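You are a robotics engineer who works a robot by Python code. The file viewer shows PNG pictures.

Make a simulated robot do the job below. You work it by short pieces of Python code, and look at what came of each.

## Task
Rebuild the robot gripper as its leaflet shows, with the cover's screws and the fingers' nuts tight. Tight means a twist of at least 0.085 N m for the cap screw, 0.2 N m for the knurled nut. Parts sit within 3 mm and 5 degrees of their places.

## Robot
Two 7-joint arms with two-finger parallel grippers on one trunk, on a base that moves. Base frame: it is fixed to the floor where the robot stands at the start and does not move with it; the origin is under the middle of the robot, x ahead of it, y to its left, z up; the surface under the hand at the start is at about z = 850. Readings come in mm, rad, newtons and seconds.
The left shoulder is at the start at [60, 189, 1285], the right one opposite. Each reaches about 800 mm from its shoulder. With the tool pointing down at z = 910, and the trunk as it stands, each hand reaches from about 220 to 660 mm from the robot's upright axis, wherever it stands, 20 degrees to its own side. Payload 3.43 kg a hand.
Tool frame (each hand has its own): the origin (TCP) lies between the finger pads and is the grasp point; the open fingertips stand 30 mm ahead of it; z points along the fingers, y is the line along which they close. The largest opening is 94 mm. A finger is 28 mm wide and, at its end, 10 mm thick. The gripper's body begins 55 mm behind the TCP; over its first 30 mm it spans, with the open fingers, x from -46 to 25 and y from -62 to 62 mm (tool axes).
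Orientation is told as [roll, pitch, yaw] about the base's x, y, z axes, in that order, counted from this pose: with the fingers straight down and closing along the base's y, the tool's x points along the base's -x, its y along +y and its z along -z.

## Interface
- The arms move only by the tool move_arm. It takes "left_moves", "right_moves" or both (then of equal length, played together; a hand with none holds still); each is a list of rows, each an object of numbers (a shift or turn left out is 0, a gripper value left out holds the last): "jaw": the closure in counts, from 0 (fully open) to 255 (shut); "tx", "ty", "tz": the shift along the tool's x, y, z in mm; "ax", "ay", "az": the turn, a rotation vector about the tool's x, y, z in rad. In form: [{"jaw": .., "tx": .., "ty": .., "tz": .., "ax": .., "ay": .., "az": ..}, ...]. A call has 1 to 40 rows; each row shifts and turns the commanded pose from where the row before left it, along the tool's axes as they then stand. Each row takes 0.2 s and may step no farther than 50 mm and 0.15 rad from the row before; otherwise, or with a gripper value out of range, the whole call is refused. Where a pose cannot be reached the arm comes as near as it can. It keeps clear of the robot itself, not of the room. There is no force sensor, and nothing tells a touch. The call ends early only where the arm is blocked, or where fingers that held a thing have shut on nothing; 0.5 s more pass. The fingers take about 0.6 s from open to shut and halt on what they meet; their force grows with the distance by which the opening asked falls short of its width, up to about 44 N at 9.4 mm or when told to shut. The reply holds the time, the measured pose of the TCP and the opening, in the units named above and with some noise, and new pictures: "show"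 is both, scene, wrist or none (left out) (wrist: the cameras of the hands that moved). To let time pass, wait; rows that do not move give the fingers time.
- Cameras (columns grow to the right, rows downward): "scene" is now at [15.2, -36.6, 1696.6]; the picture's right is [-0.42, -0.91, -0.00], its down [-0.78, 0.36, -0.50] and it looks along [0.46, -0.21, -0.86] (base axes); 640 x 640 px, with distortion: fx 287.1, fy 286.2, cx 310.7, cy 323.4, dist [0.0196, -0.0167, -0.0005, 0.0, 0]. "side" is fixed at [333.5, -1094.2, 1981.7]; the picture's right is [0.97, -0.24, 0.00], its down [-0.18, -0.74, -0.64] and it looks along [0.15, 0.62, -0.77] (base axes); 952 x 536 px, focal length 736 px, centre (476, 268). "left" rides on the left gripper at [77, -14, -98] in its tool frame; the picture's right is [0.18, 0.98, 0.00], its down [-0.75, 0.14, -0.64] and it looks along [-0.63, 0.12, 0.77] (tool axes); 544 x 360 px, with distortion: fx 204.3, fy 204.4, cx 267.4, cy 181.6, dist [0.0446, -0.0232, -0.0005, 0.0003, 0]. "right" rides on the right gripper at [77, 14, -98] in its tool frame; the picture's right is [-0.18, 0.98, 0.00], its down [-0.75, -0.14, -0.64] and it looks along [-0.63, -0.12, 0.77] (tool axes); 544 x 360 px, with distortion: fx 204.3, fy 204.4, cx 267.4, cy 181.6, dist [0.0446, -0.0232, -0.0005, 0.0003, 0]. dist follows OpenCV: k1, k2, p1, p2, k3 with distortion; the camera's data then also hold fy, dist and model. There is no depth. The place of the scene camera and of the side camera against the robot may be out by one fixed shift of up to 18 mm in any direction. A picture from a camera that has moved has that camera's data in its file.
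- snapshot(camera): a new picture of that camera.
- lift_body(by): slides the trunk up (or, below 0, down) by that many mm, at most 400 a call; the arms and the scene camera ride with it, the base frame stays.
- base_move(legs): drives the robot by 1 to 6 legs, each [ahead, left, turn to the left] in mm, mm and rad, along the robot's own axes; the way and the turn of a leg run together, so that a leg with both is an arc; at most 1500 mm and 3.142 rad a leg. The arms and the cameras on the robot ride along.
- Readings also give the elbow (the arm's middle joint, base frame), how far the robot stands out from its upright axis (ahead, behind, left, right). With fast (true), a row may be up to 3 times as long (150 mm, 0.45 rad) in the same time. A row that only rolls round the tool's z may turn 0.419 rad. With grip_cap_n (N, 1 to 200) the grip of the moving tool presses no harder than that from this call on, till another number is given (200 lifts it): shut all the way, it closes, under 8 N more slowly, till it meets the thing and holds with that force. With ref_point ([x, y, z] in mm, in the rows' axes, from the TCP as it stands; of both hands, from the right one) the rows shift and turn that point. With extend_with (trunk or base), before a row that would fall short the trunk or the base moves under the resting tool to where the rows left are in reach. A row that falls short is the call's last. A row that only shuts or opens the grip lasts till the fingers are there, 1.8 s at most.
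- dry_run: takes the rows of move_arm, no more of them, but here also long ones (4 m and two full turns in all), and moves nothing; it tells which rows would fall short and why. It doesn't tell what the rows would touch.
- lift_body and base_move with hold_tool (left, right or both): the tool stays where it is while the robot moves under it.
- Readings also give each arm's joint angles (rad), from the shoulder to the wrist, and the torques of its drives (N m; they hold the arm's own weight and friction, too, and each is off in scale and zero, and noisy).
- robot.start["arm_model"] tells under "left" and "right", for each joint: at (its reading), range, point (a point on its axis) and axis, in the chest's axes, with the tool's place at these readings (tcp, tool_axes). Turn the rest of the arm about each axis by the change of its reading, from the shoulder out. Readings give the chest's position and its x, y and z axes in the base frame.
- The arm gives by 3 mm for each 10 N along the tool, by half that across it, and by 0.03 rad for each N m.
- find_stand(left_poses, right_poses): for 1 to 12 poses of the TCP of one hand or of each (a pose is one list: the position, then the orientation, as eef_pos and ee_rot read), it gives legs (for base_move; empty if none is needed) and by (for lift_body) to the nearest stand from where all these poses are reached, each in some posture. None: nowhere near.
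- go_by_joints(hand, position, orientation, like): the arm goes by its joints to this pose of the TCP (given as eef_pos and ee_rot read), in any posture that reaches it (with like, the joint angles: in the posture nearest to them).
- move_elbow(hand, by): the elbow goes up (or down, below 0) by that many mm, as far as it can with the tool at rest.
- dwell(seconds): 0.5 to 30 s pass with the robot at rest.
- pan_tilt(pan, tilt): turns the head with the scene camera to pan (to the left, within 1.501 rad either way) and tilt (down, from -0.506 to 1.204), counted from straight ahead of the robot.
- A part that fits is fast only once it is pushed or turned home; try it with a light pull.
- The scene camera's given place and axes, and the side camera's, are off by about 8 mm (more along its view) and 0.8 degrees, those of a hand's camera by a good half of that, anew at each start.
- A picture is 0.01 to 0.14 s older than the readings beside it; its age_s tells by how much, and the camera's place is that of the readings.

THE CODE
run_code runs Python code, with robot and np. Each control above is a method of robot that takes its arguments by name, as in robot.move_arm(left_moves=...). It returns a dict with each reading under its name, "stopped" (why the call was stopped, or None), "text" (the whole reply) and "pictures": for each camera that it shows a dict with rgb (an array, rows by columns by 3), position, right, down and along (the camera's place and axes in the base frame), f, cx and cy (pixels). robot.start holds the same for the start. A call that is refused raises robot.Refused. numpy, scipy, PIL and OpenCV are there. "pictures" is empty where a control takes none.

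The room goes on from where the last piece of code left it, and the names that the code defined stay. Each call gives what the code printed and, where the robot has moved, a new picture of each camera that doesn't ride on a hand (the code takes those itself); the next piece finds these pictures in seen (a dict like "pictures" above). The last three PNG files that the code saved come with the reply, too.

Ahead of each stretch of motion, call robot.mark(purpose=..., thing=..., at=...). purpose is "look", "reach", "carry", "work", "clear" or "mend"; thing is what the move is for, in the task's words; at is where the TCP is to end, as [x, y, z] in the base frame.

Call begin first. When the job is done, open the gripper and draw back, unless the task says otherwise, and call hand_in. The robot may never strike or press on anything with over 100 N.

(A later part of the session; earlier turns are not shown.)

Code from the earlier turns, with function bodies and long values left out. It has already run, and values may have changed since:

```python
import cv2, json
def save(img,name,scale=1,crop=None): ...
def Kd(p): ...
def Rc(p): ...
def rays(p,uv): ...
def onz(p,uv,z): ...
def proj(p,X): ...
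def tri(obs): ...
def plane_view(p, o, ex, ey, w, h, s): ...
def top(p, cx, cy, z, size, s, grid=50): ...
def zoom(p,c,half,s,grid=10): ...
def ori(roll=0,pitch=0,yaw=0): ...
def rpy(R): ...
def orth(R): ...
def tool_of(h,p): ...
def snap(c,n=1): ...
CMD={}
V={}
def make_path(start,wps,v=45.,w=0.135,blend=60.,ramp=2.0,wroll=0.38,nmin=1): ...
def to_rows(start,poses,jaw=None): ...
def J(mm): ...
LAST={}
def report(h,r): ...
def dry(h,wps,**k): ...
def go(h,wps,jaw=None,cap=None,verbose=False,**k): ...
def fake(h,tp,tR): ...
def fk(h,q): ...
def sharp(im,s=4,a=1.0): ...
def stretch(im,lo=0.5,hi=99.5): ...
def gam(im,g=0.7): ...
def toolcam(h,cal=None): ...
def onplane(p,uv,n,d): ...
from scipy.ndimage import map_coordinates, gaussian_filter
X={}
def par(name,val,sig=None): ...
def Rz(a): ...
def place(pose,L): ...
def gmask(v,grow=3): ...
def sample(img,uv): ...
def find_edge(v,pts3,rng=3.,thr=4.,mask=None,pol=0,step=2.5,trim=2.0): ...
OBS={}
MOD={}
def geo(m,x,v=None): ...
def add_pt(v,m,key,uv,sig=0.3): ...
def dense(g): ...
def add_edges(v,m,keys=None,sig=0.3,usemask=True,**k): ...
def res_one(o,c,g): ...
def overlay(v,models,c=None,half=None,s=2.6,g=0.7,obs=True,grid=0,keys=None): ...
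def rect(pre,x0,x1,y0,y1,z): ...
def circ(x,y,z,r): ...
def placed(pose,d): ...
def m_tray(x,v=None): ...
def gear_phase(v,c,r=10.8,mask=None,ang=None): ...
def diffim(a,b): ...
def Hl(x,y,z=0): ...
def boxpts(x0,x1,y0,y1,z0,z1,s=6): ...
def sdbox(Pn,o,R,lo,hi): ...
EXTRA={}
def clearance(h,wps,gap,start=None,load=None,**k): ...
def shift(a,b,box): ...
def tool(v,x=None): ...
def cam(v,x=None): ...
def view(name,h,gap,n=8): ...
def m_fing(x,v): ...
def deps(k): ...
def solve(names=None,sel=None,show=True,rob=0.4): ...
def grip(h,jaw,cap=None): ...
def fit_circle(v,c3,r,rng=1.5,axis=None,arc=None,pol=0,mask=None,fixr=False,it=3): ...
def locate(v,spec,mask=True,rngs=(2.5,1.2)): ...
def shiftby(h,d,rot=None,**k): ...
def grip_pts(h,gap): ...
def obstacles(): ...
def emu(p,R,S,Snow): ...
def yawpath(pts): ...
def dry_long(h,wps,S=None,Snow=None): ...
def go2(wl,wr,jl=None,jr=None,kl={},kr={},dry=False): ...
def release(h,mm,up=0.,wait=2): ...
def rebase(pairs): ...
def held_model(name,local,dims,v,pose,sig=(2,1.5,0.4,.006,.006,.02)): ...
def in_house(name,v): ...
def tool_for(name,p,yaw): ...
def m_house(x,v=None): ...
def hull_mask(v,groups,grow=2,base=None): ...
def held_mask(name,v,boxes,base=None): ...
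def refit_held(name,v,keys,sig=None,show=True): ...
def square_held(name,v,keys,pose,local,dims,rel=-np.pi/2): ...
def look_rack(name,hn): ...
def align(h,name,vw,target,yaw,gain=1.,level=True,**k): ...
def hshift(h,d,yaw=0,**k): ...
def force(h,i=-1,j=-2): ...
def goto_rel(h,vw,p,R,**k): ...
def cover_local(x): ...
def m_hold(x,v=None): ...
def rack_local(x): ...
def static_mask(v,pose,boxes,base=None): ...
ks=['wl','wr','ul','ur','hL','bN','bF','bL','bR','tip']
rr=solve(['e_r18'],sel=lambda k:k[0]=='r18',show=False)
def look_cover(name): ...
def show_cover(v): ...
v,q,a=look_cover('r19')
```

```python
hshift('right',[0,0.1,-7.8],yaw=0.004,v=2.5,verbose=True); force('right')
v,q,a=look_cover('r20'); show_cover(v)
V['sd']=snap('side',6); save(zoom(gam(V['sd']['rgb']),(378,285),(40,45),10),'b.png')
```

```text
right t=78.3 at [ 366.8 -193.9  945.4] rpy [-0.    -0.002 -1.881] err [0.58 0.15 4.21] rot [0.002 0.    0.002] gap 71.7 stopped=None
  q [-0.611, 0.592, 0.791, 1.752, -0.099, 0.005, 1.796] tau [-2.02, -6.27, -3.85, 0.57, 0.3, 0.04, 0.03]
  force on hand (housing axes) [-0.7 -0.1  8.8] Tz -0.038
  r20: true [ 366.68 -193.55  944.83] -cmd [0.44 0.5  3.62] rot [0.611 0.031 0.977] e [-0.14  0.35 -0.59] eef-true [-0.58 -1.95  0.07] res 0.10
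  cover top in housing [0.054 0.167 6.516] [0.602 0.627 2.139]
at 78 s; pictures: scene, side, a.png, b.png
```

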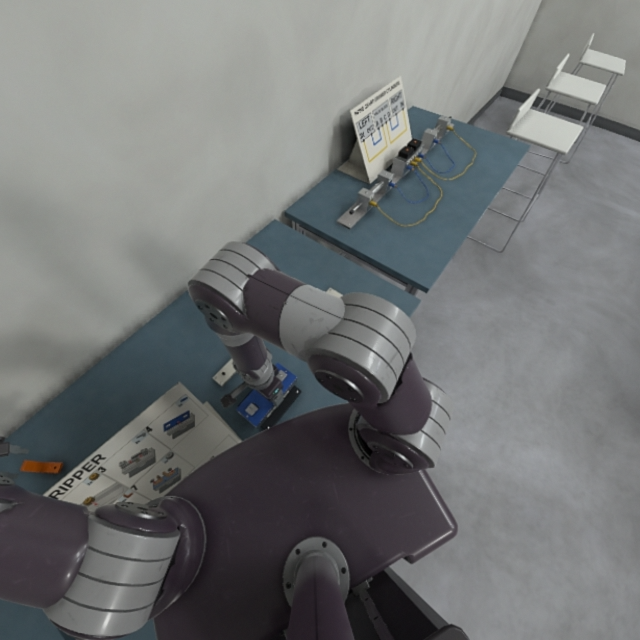

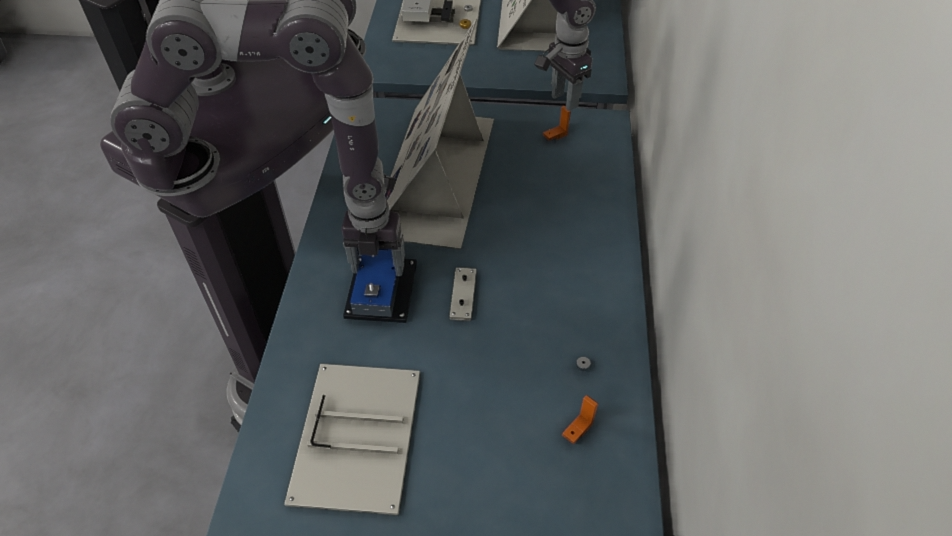

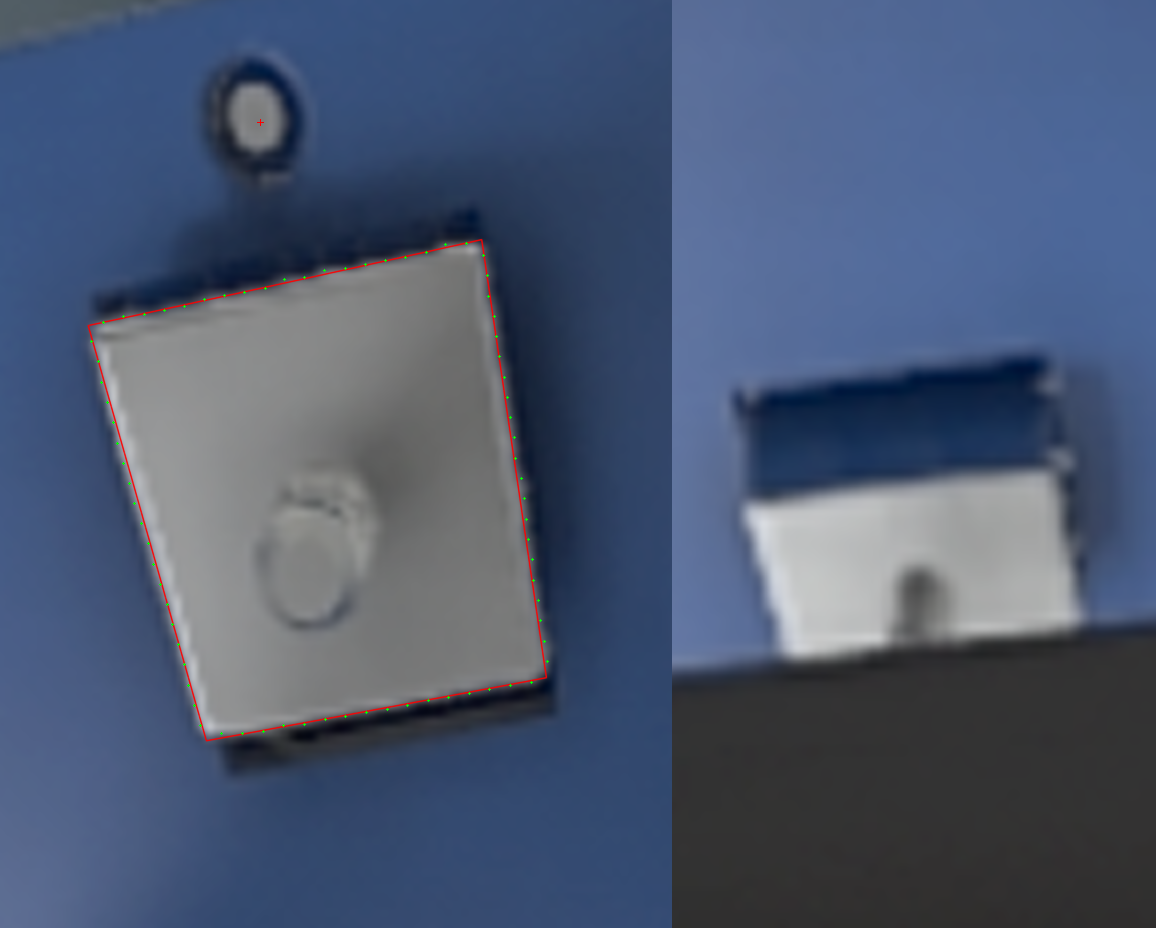

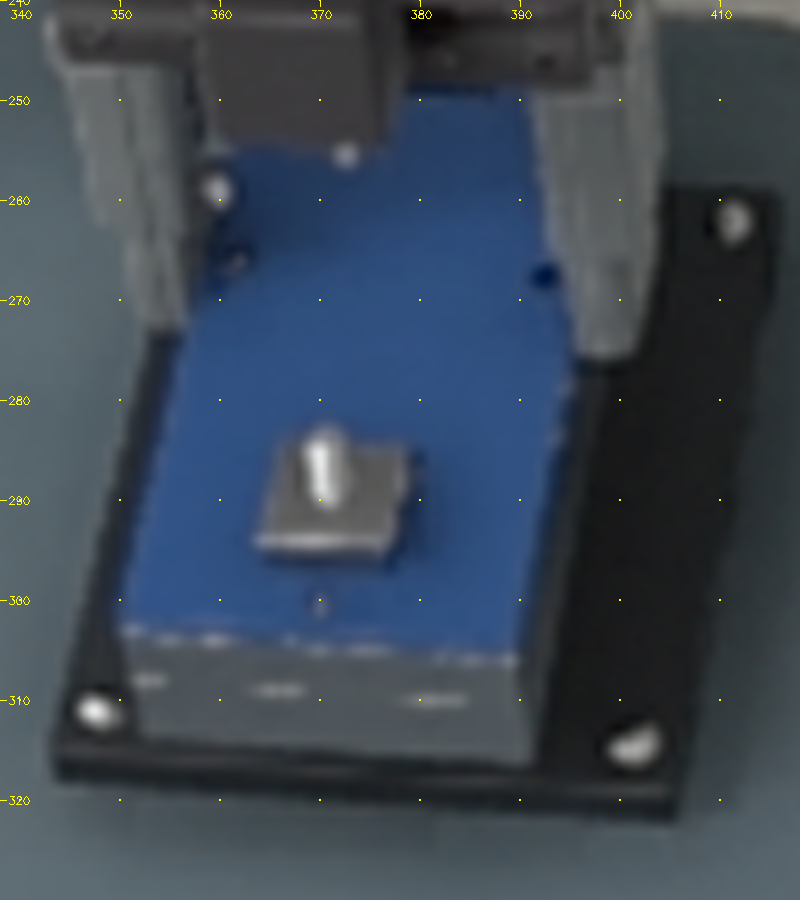

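```python
robot.mark(purpose='clear',thing='cover',at=Hl(0,0,75).tolist())
release('right',86,3.2,1)
v,q,a=look_cover('r21')
par('CC',list(Hl(0,0,5.2))+[X['H'][3],0,0],[1,1,2,0.01,0.02,0.02]); MOD['coverOn']=(lambda x,v=None:placed(x['CC'],cover_local(x)),['CC','Cd','Ct'])
for rg in [3,1.3]:
    add_edges(v,'coverOn',['oN','oF','oL','hN','hF','hL'],rng=rg); solve(['CC'],show=False)
print(Rz(X['H'][3]).T@(X['CC'][:3]-X['H'][:3]),(X['CC'][3:]-[X['H'][3],0,0])*1000)
save(overlay(v,['coverOn','rackL'],keys=['o','h','bN','bF','bL','bR']),'a.png')
# screws in the holder
def dark_centroid(v,uv,r=4.5,q=0.5):
    g=V[v]['rgbf'].mean(2); c=np.array(uv,float)
    for i in range(5):
        yy,xx=np.mgrid[-r:r+.01:0.25,-r:r+.01:0.25]; m=xx**2+yy**2<=r*r
        s=map_coordinates(g,[yy+c[1],xx+c[0]],order=1); lo,hi=np.percentile(s[m],[5,85]); w=np.clip((lo+q*(hi-lo)-s)/(0.2*(hi-lo))+0.5,0,1)*m
        c=c+[(w*xx).sum()/w.sum(),(w*yy).sum()/w.sum()]
    return c
SL=[('r5',(483,157.5),5.5),('r4',(495.5,90),6.5),('l7',(64.2,39.3),5),('r15',(1211/2.6,120/2.6),5),('r18',(1221/2.6,123/2.6),5)]
SR=[('r5',(384.2,197.2),4),('r4',(402.5,153.8),4.3),('r15',(1143/2.6,310/2.6),4),('r18',(1151/2.6,317/2.6),4)]
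SC={}
for n,L in (('L',SL),('R',SR)):
    p,e=tri([(cam(v),dark_centroid(v,uv,r)) for v,uv,r in L]); SC[n]=p; print(n,p,e,Rz(X['S'][3]).T@(p-X['S'][:3]))
def screw_geo(p,R=np.eye(3),hr=5.,hh=6.,sr=3.,sl=12.):
    return {k:np.asarray(g)@R.T+p for k,g in {'top':circ(0,0,0,hr),'under':circ(0,0,-hh,hr),'sock':circ(0,0,0,2.7),'tip':circ(0,0,-hh-sl,sr)}.items()}
MOD['sL']=(lambda x,v=None:{**screw_geo(SC['L']),'hole':circ(*SC['L'][:2],X['S'][2],3.3)},[]);MOD['sR']=(lambda x,v=None:{**screw_geo(SC['R']),'hole':circ(*SC['R'][:2],X['S'][2],3.3)},[])
save(np.hstack([overlay(v,['sL'],SC['L']-[0,0,5],22,12,keys=['top','under','hole']) for v in ['r5','r3','r18']]),'b.png')
```

```text
right t=78.9 at [ 367.2 -194.   944.2] rpy [-0.003 -0.003 -1.88 ] err [ 0.92  0.01 -0.26] rot [0.001 0.003 0.002] gap 85.6 stopped=None
  r21: true [ 365.76 -193.38  944.38] -cmd [-0.48  0.67 -0.03] rot [0.088 2.343 1.436] e [-1.4   0.66  0.23] eef-true [-1.76 -0.52 -0.28] res 0.10
  cover top in housing [-0.924  0.016  6.068] [-0.607  2.665  2.596]
[-0.141  0.158  5.839] [-3.265  0.731  9.523]
L [ 527.905 -214.374  871.796] [array([ 0.1, -0. ]), array([ 0. , -0.3]), array([-0.2, -0.3]), array([ 0.1, -0.1]), array([0.1, 0.1])] [-0.695 29.896 11.131]
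R [ 509.199 -271.261  872.107] [array([ 0.2, -0.2]), array([-0.1,  0.2]), array([-0.2,  0.2]), array([ 0.2, -0.2])] [ -0.878 -29.988  11.442]
at 79 s; pictures: scene, side, a.png, b.png
```

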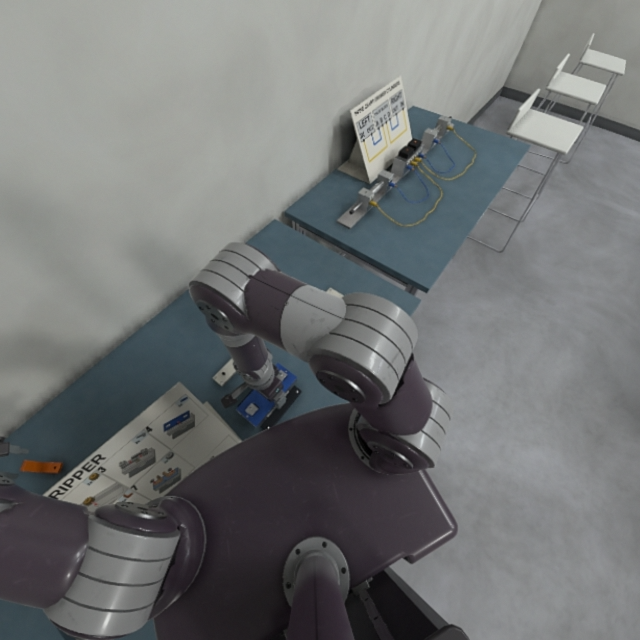

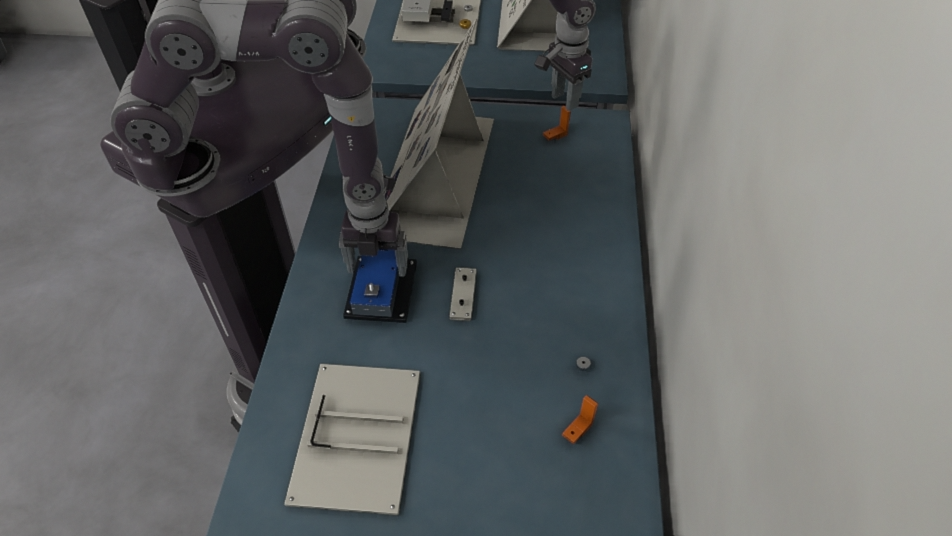

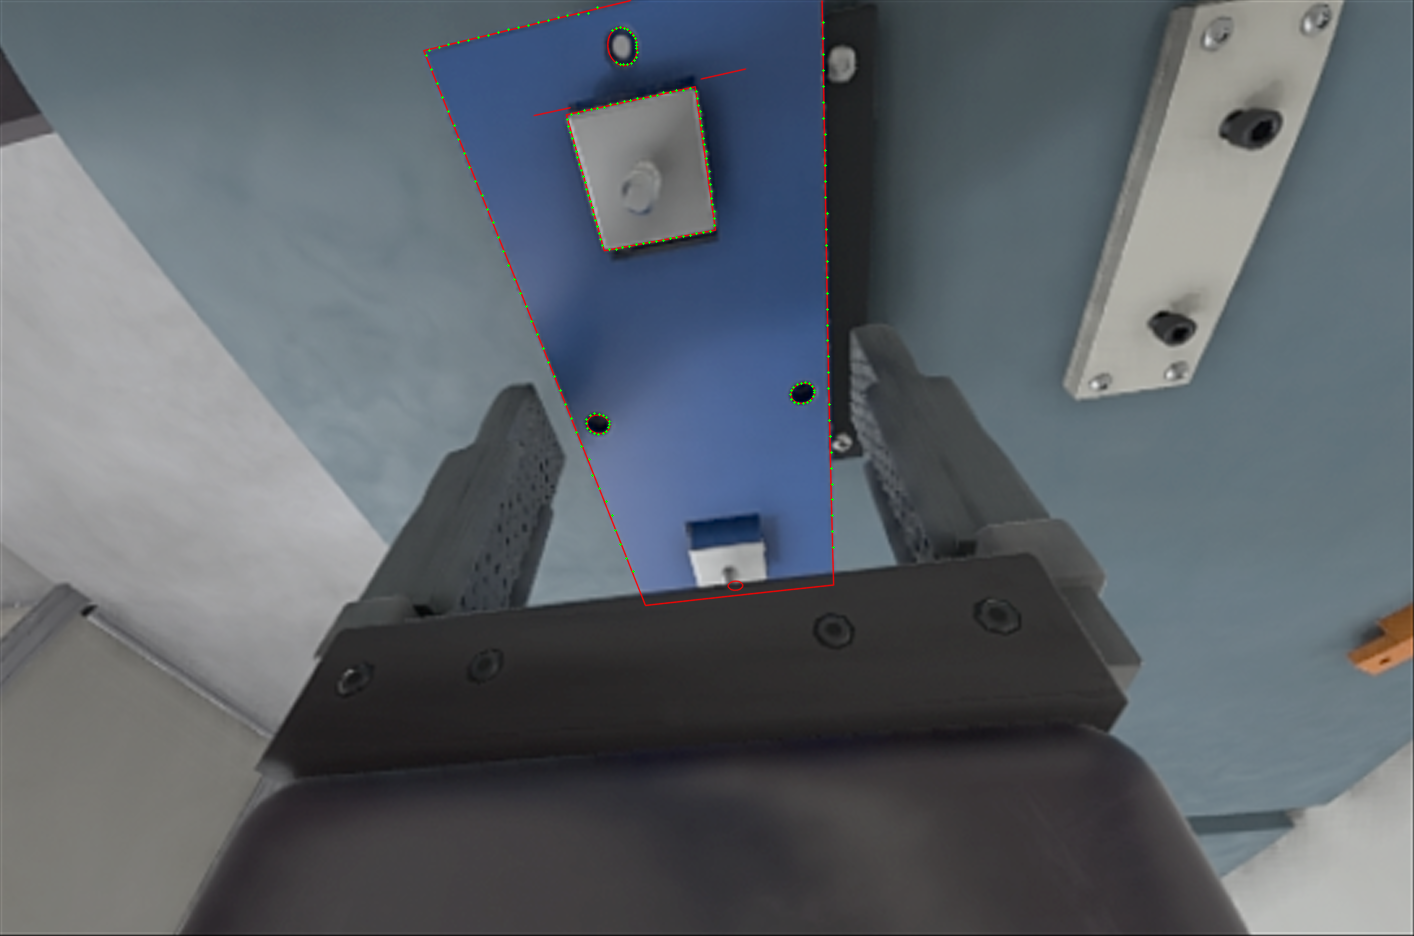

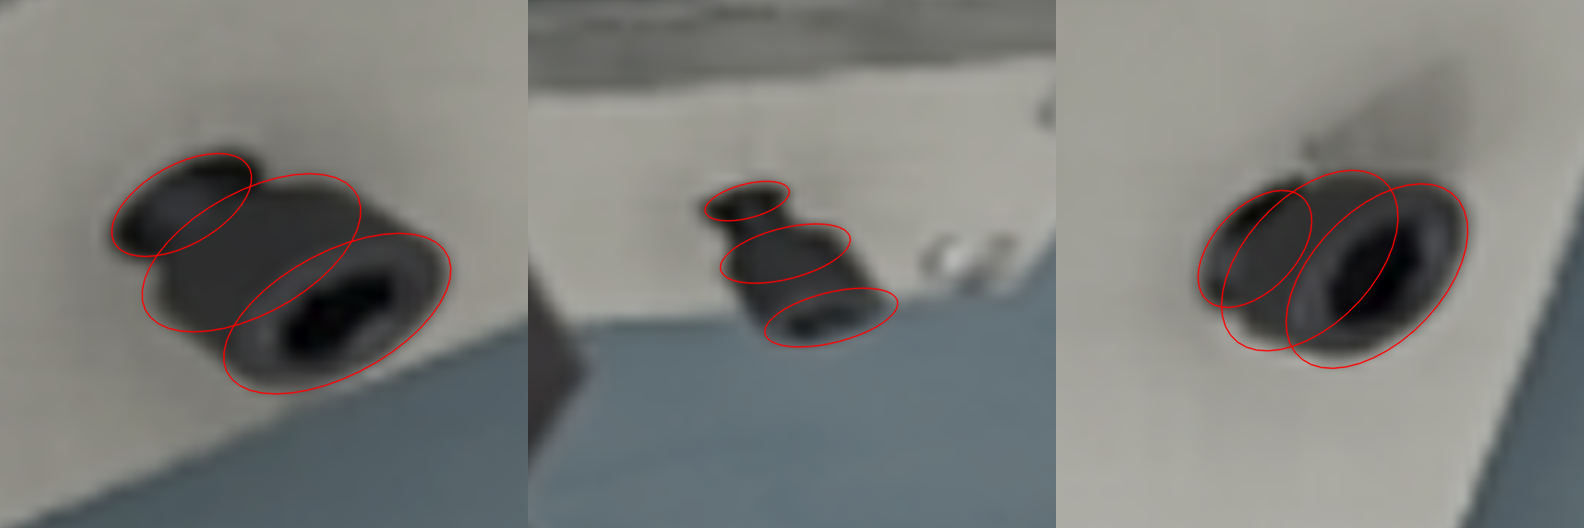

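```python
EXTRA['cover']=(X['H'][:3],Rz(X['H'][3]),[-36,-85,0],[36,85,5.5])
p0=CMD['right'][0]; s=SC['R']
wps=[(p0+[0,0,22],CMD['right'][1],12),(Hl(55,-12,58),ori(0,0,-1.45)),([s[0]-8,s[1]+4,940],ori(0,0,0.15)),([s[0],s[1],908],ori(0,0,0.4),10)]
kw=dict(v=35,w=0.146,blend=[8,30,12]); cl=clearance('right',wps,86,**kw); txt=dry('right',wps,**kw); print(cl,txt,len(make_path(CMD['right'],wps,**kw)))
if cl['leaflet']>15 and cl['studs']>5 and 'every' in txt:
    robot.mark(purpose='reach',thing='first cap screw',at=[s[0],s[1],897.2])
    r=go('right',wps,jaw={5:J(20)},verbose=True,**kw); print(r["right joints allow a turn about the tool's z of"])
    v=view('r22','right',20); tp,tR=locate(v,{'holder':['oF','oR','oL']},rngs=(3,1.5))
    save(overlay(v,['holder','sR','sL','coverOn'],obs=False,keys=['o','top']),'a.png')
```

```text
{'housing': 7.0, 'tray': 119.1, 'leaflet': 29.6, 'table': 28.0, 'leafback': 108.9, 'wall': 289.2, 'studs': -3.0, 'cover': 6.7} every row is in reach 21
at 79 s; pictures: scene, side
```

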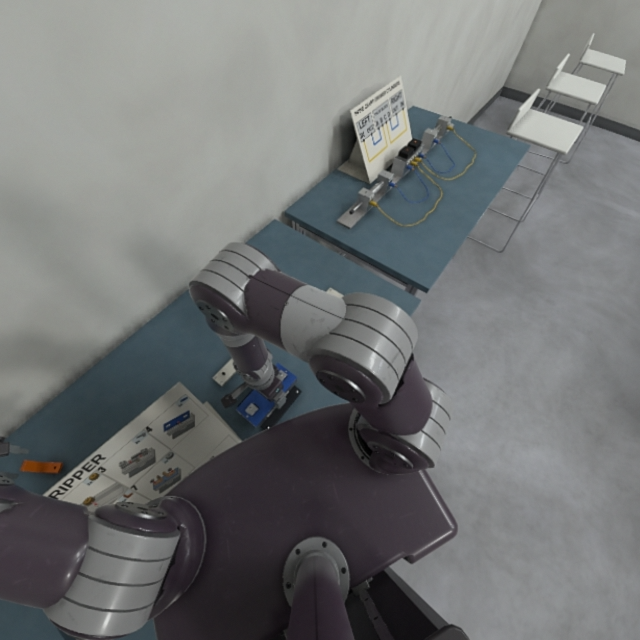

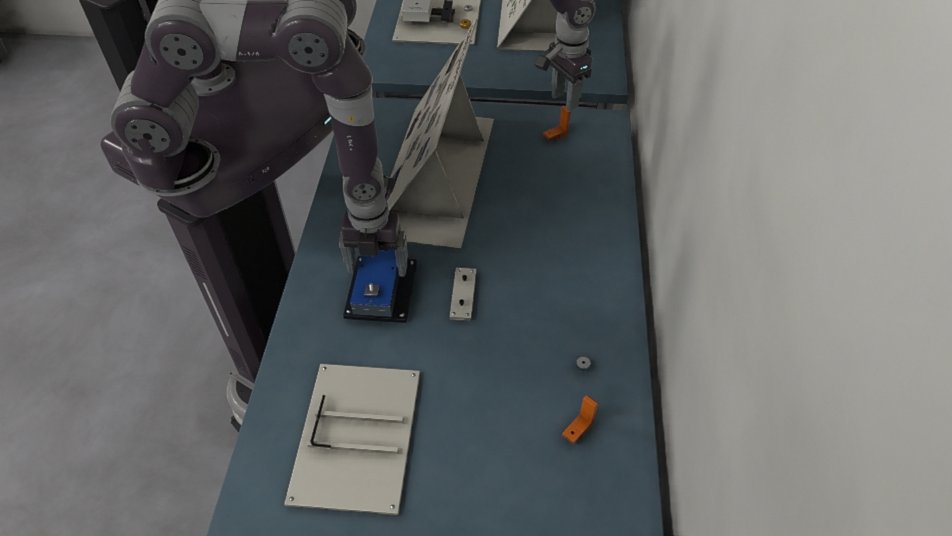

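```python
del EXTRA['studs']
for n,sg in(('L',1),('R',-1)):
    EXTRA['stud'+n]=(Hl(0,60*sg,0),Rz(X['H'][3]),[-3,-3,0],[3,3,31]); EXTRA['block'+n]=(Hl(0,60*sg,0),Rz(X['H'][3]),[-12,-12,0],[12,12,14])
cl=clearance('right',wps,86,**kw); print(cl)
if min(cl.values())>5:
    robot.mark(purpose='reach',thing='first cap screw',at=[s[0],s[1],897.2])
    r=go('right',wps,jaw={5:J(20)},verbose=True,**kw); print(r["right joints allow a turn about the tool's z of"])
    v=view('r22','right',20); tp,tR=locate(v,{'holder':['oF','oR','oL']},rngs=(3,1.5))
    save(overlay(v,['holder','sR','sL','coverOn'],obs=False,keys=['o','top']),'a.png')
```

```text
{'housing': 7.0, 'tray': 119.1, 'leaflet': 29.6, 'table': 28.0, 'leafback': 108.9, 'wall': 289.2, 'cover': 6.7, 'studL': 58.2, 'blockL': 46.3, 'studR': 12.5, 'blockR': 12.1}
right t=83.6 at [ 509.7 -271.6  908.2] rpy [0.005 0.002 0.399] err [ 0.54 -0.37  0.19] rot [ 0.004  0.004 -0.001] gap 20.2 stopped=None
  q [-0.497, 1.026, 0.518, 1.14, 0.005, 0.459, -0.702] tau [-1.87, -12.29, -6.03, -1.16, 0.24, -0.08, 0.15]
[3.665, -2.269]
  r22: true [ 510.44 -270.4   907.9 ] -cmd [ 1.24  0.86 -0.1 ] rot [ 3.635  3.356 -1.068] e [ 0.7   1.23 -0.29] eef-true [-1.64 -1.    0.3 ] res 0.15
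at 84 s; pictures: scene, side, a.png
```

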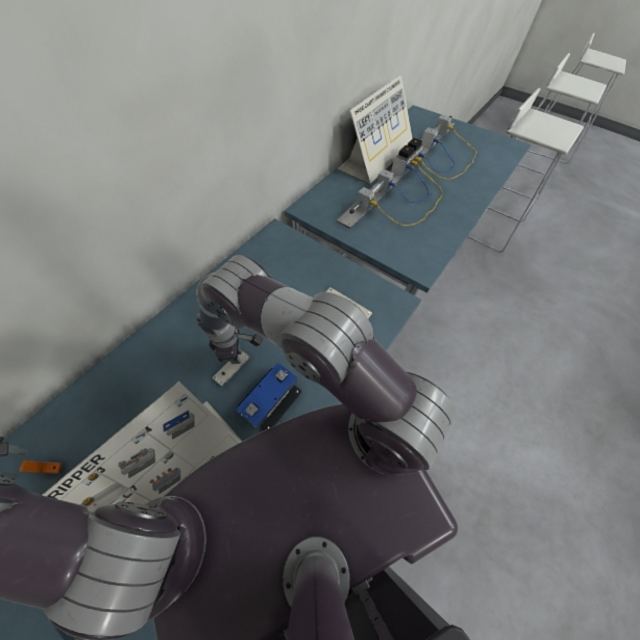

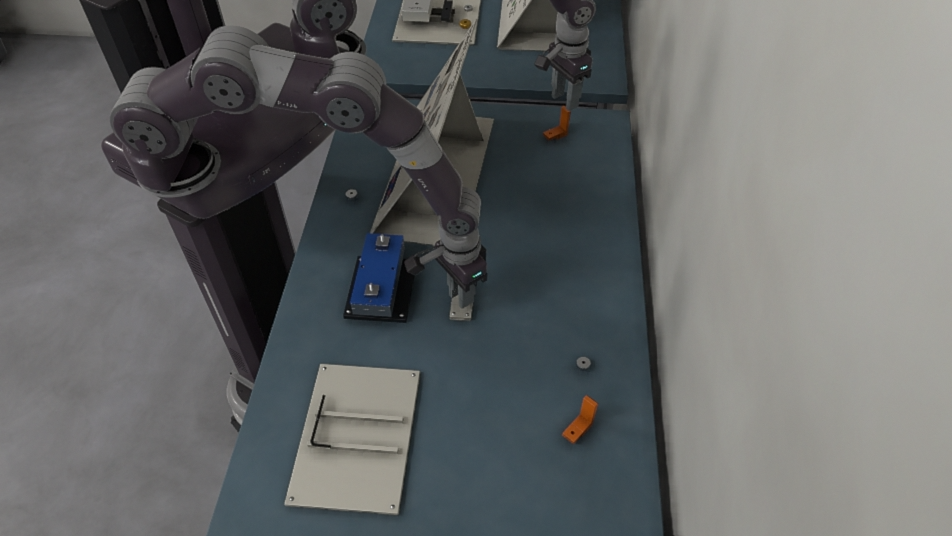

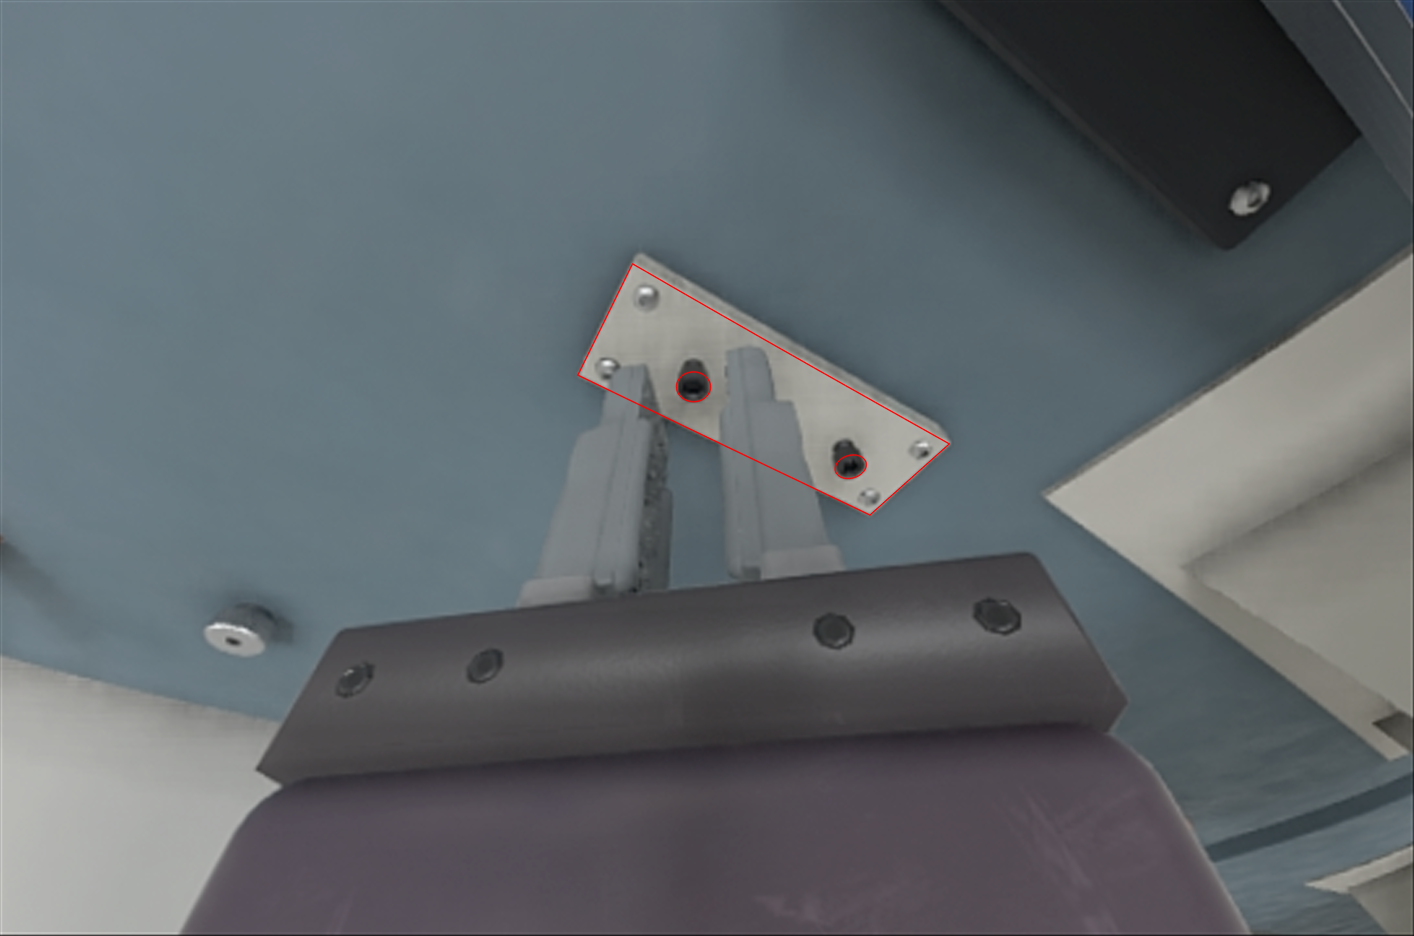

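```python
def cyl_sil(p,R,r,z0,z1,c,pre=''):
    """silhouette parts of a cylinder from z0 (low) to z1 (high) seen from c"""
    q=R.T@(c-p); a=np.arctan2(q[1],q[0]); b=np.arccos(np.clip(r/np.hypot(q[0],q[1]),-1,1))
    arc=lambda a0,a1,z:np.c_[r*np.cos(np.linspace(a0,a1,21)),r*np.sin(np.linspace(a0,a1,21)),np.full(21,z)]
    far=arc(a+b,a+2*np.pi-b,z1); near=arc(a-b,a+b,z0)
    d={pre+'far':far,pre+'near':near,pre+'nA':near[:6],pre+'nB':near[-6:],pre+'sA':[far[0],near[-1]],pre+'sB':[near[0],far[-1]],pre+'rim':arc(a-b,a+b,z1)}
    return {k:np.asarray(g)@R.T+p for k,g in d.items()}
par('Wd',[4.5,6.3,2.5,12],[0.5,1.5,0.2,4])
def screw_model(name,p,sig=(2,2,2,0.02,0.02)):
    par(name,list(p)+[0,0],sig)
    def f(x,v):
        q=x[name]; R=cv2.Rodrigues(np.array([q[3],q[4],0.]))[0]; hr,hh,sr,sl=x['Wd']; c=cam(v,x)['position']
        return {**cyl_sil(q[:3],R,hr,-hh,0,c),**cyl_sil(q[:3],R,sr,-hh-sl,-hh,c,'k'),'c':q[:3]}
    MOD[name]=(f,[name,'Wd'],True)
screw_model('sL',SC['L']);screw_model('sR',SC['R'])
for n,L in (('sL',SL+[('r21',(1263/2.6,130/2.6),5),('r22',(850/2.6,467/2.6),3.5)]),('sR',SR+[('r21',(1179/2.6,332/2.6),4),('r22',(693/2.6,387/2.6),4)])):
    for v,uv,r in L:
        add_pt(v,n,'c',dark_centroid(v,uv,r),0.3); add_edges(v,n,['far','nA','nB','sA','sB'],rng=1.5)
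add_edges('r3','sL',['far','nA','nB','sA','sB'],rng=1.5)
for v in ['r19','r20','r21']: 
    pass
for k in [k for k in OBS if k[0] in('r16','r17','r18') and k[1]=='rackL' and k[2] in('tip','bL')]: del OBS[k]
solve(show=['sL','sR','Wd','right','S','Sd','e_r22','CC','H','KL','Ct'])
save(np.hstack([overlay(v,['sL'],X['sL'][:3]-[0,0,5],22,12,keys=['far','near','sA','sB','c']) for v in ['r5','r3','r22']]),'b.png')
s=X['sR'][:3]; goto_rel('right','r22',[s[0],s[1],s[2]+25.3],ori(0,0,0.4),v=4)
v=view('r23','right',20); tp,tR=locate(v,{'holder':['oF','oR','oL'],'sL':['far','sA','sB']},rngs=(2.5,1.5))
uv=dark_centroid(v,proj(cam(v),s),4); print('screw in tool',tR.T@(s-tp),tR.T@(onz(cam(v),uv,s[2])-tp))
save(overlay(v,['sR','fing'],(267,150),(45,40),10,keys=['far','near','sA','sB','c','tip']),'a.png')
```

```text
CC [ 366.7185 -193.6251  919.1665   -0.318     0.0002    0.009 ] +- [0.169 0.188 0.386 0.002 0.006 0.006]
Ct [4.7233] +- [0.088]
H [ 366.7183 -193.6246  913.4355   -0.315 ] +- [0.115 0.119 0.255 0.001]
KL [ 385.5786 -137.0836  899.9619   -0.3207] +- [0.15  0.145 0.246 0.003]
S [ 519.1867 -243.204   860.1967   -0.3146] +- [0.46  0.194 0.333 0.002]
Sd [20.056  60.2176] +- [0.505 0.123]
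Wd [ 4.7511  5.8     2.5    12.    ] +- [0.024 0.114 0.2   4.   ]
e_r22 [ 0.5972  0.8904 -0.1754  0.0002 -0.0002 -0.0002] +- [0.262 0.235 0.294 0.001 0.001 0.001]
right [ 3.5795  2.2786 -2.0624  0.0085  0.002   0.001 ] +- [0.185 0.13  0.25  0.001 0.001 0.001]
sL [ 528.1347 -214.5381  871.4345    0.0056   -0.0157] +- [0.24  0.168 0.292 0.011 0.014]
sR [ 509.7775 -271.6444  871.1836    0.006    -0.0096] +- [0.246 0.197 0.319 0.015 0.016]
median |res| {'right0': 0.13, 'r2': 0.12, 'side0': 0.14, 'left0': 0.18, 'lf1': 0.14, 'r4': 0.12, 'r3': 0.12, 'side3': 0.17, 'r5': 0.14, 'r7': 0.12, 'r8': 0.12, 'r9': 0.15, 'r10': 0.15, 'l3': 0.2, 'l4': 0.14, 'r12': 0.14, 'r11': 0.12, 'l5': 0.13, 'l6': 0.11, 'l7': 0.16, 'l8': 0.16, 'l9': 0.17, 'l10': 0.16, 'l11': 0.14, 'l13': 0.09, 'l14': 0.17, 'l16': 0.12, 'l17': 0.15, 'l18': 0.11, 'l19': 0.16, 'l20': 0.17, 'r13': 0.18, 'r14': 0.19, 'r15': 0.1, 'l12': 0.13, 'l21': 0.15, 'r16': 0.1, 'r17': 0.08, 'r18': 0.13, 'r19': 0.1, 'r20': 0.1, 'r21': 0.13, 'r22': 0.15}
bad [(('right0', 'cover', 'hR'), -0.6), (('side0', 'cover', 'hL'), -0.14), (('left0', 'house', 'fR'), 0.56), (('right0', 'fing', 'tipp'), 0.55), (('r4', 'house', 'oF'), 0.83), (('r5', 'house', 'iR'), -0.66), (('l3', 'rack2', 'cHeel'), -0.61), (('r2', 'rack1', 'cHeel'), 0.51), (('l20', 'house', 'iN'), 0.59), (('r13', 'cover', 'wlN'), 1.03), (('r14', 'hc', 'wlN'), -0.41), (('l12', 'rackL', 'bF'), 0.52), (('r18', 'rackL', 'bN'), 0.55), (('l7', 'sL', 'nA'), 0.49), (('r15', 'sL', 'nB'), 0.42)]
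right t=84.8 at [ 509.7 -272.6  897.1] rpy [-0.003 -0.004  0.407] err [ 1.04 -0.44  0.62] rot [ 0.002 -0.002  0.006] gap 20.2 stopped=None
  r23: true [ 510.13 -271.    896.82] -cmd [1.49 1.17 0.35] rot [ 2.437 -1.972  5.684] e [ 0.45  1.61 -0.27] eef-true [-1.33 -2.3  -0.52] res 0.12
screw in tool [ 0.69  -0.372 25.631] [ 0.846 -0.303 25.63 ]
at 85 s; pictures: scene, side, b.png, a.png
```

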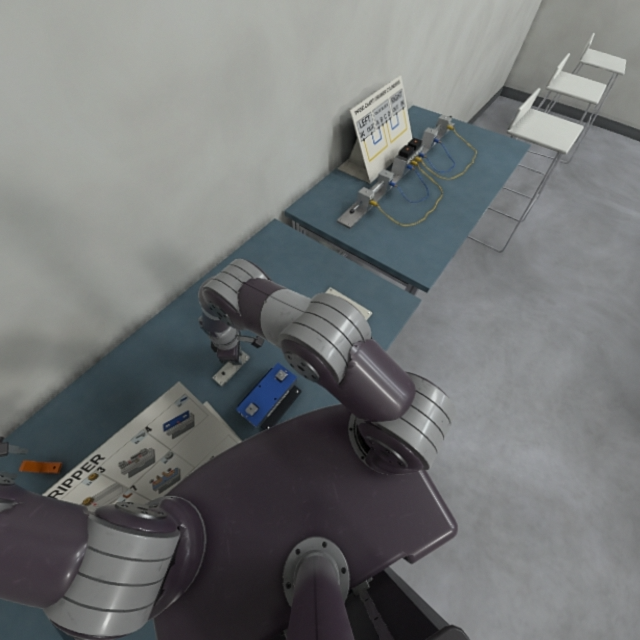

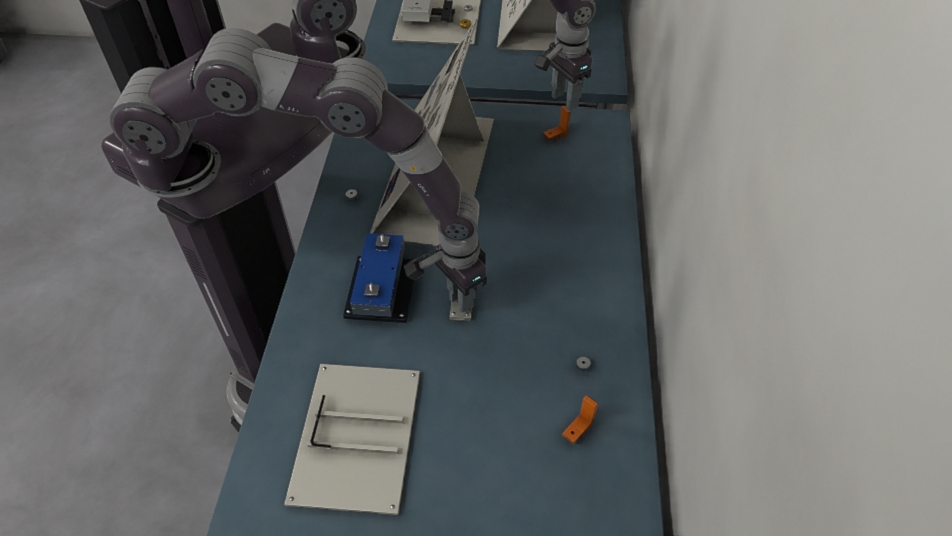

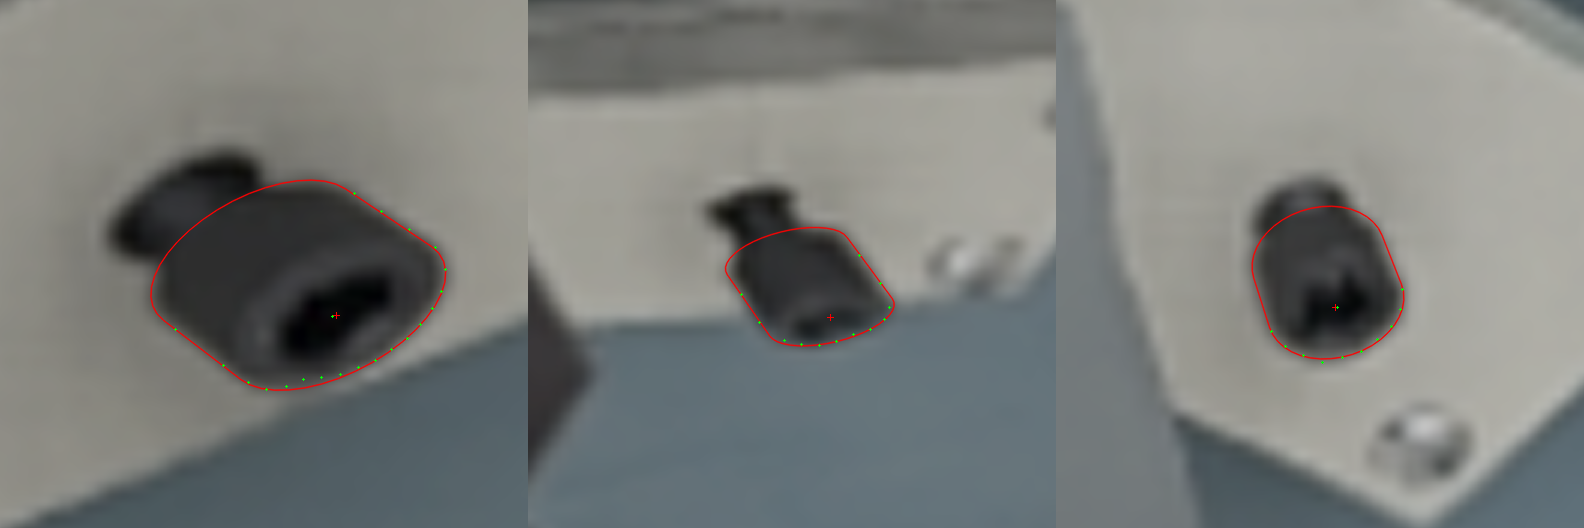

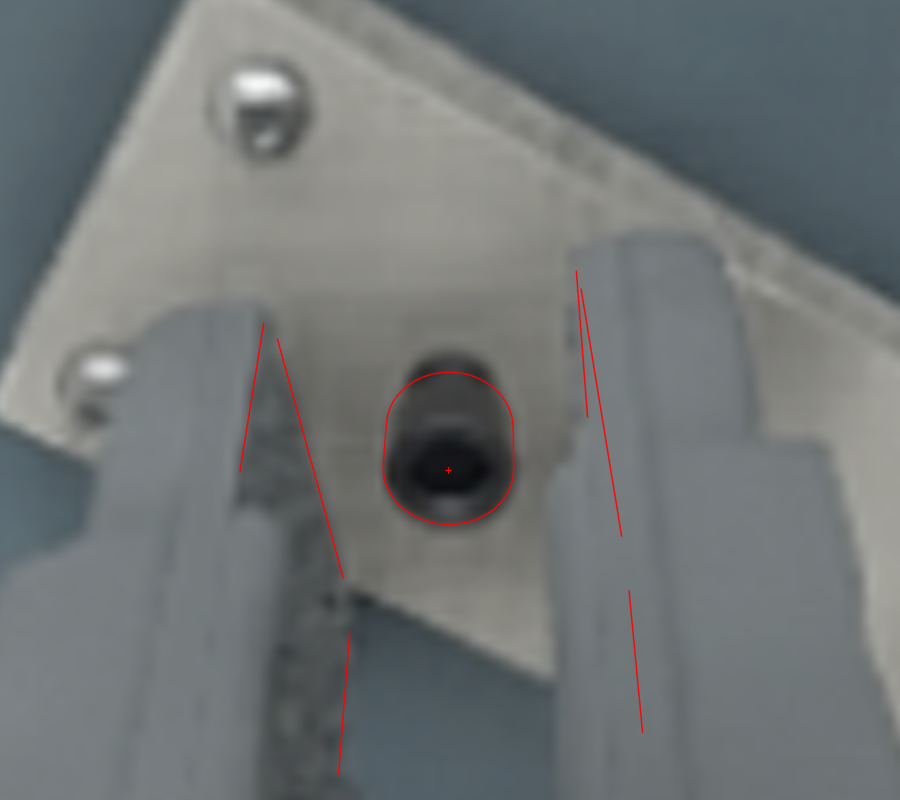

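```python
def grip_shift(h,d,cap):
    p,R=CMD[h]; q=(p+R@np.array(d,float),R); rows=to_rows(CMD[h],[q])+[{'jaw':255}]
    r=robot.move_arm(**{h+'_moves':rows},grip_cap_n=cap); CMD[h]=q; report(h,r); return r[h+'_finger_gap']
gp=grip_shift('right',[0.6,-0.3,0.4],30)
v=view('r24','right',gp); tp,tR=locate(v,{'holder':['oF','oR','oL'],'sL':['far','sA','sB']},rngs=(2.5,1.5)); print('screw in tool',tR.T@(X['sR'][:3]-tp))
p0,Rg=CMD['right']; HF=Hl(29,0,0); zt=X['H'][2]+5.3+25.3+6+14+5
wps=[(p0+[0,0,16],Rg,6),(p0+[-25,15,62],ori(0,0,1.0)),([HF[0]+5,HF[1]-3,zt+14],ori(0,0,2.6)),([HF[0]-0.4,HF[1]-0.4,zt],ori(0,0,2.75),6)]
kw=dict(v=30,w=0.146,blend=[4,25,6]); cl=clearance('right',wps,gp,**kw); txt=dry('right',wps,**kw); print(cl,txt,len(make_path(CMD['right'],wps,**kw)))
print(clearance('right',wps,gp,load=boxpts(-3,3,-3,3,30,46),**kw))
if 7<gp<11 and cl['leaflet']>15 and 'every' in txt:
    robot.mark(purpose='carry',thing='first cap screw',at=[HF[0],HF[1],zt-10])
    r=go('right',wps,verbose=True,**kw); print(r["right joints allow a turn about the tool's z of"])
    v=view('r25','right',gp,12)
    save(overlay(v,['coverOn','rackL','rackR'],obs=False,keys=['o','hN','hF','bN','bF','bL','bR']),'a.png')
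    save(np.hstack([zoom(gam(V[v]['rgb'],0.55),(267,148),(25,28),14) for v in ['r24','r25']]),'b.png')
```

```text
right t=85.8 at [ 509.3 -272.2  895.8] rpy [-0.002 -0.003  0.405] err [ 1.08  0.47 -0.25] rot [0.003 0.    0.004] gap 8.7 stopped=None
  r24: true [ 509.99 -271.86  895.5 ] -cmd [ 1.79  0.82 -0.56] rot [2.506 0.199 3.739] e [ 0.71  0.36 -0.32] eef-true [-2.49 -2.74 -0.3 ] res 0.11
screw in tool [ 0.174  0.336 24.318]
{'housing': 25.6, 'tray': 141.2, 'leaflet': 68.9, 'table': 16.5, 'leafback': 142.2, 'wall': 289.8, 'cover': 20.0, 'studL': 44.2, 'blockL': 35.4, 'studR': 44.4, 'blockR': 36.0} every row is in reach 22
{'housing': 9.6, 'tray': 155.7, 'leaflet': 124.9, 'table': 0.6, 'leafback': 197.8, 'wall': 339.4, 'cover': 4.0, 'studL': 59.1, 'blockL': 47.6, 'studR': 58.1, 'blockR': 46.6}
right t=90.5 at [ 395.8 -204.9  970. ] rpy [-0.002  0.001  2.753] err [ 1.91 -1.88  0.94] rot [ 0.002 -0.002  0.003] gap 8.7 stopped=None
  q [-0.595, 0.522, 0.777, 1.691, 0.019, 0.148, -2.971] tau [-1.45, -9.16, -5.51, -0.23, 0.31, -0.08, 0.09]
[5.934, 0.0]
at 91 s; pictures: scene, side, a.png, b.png
```

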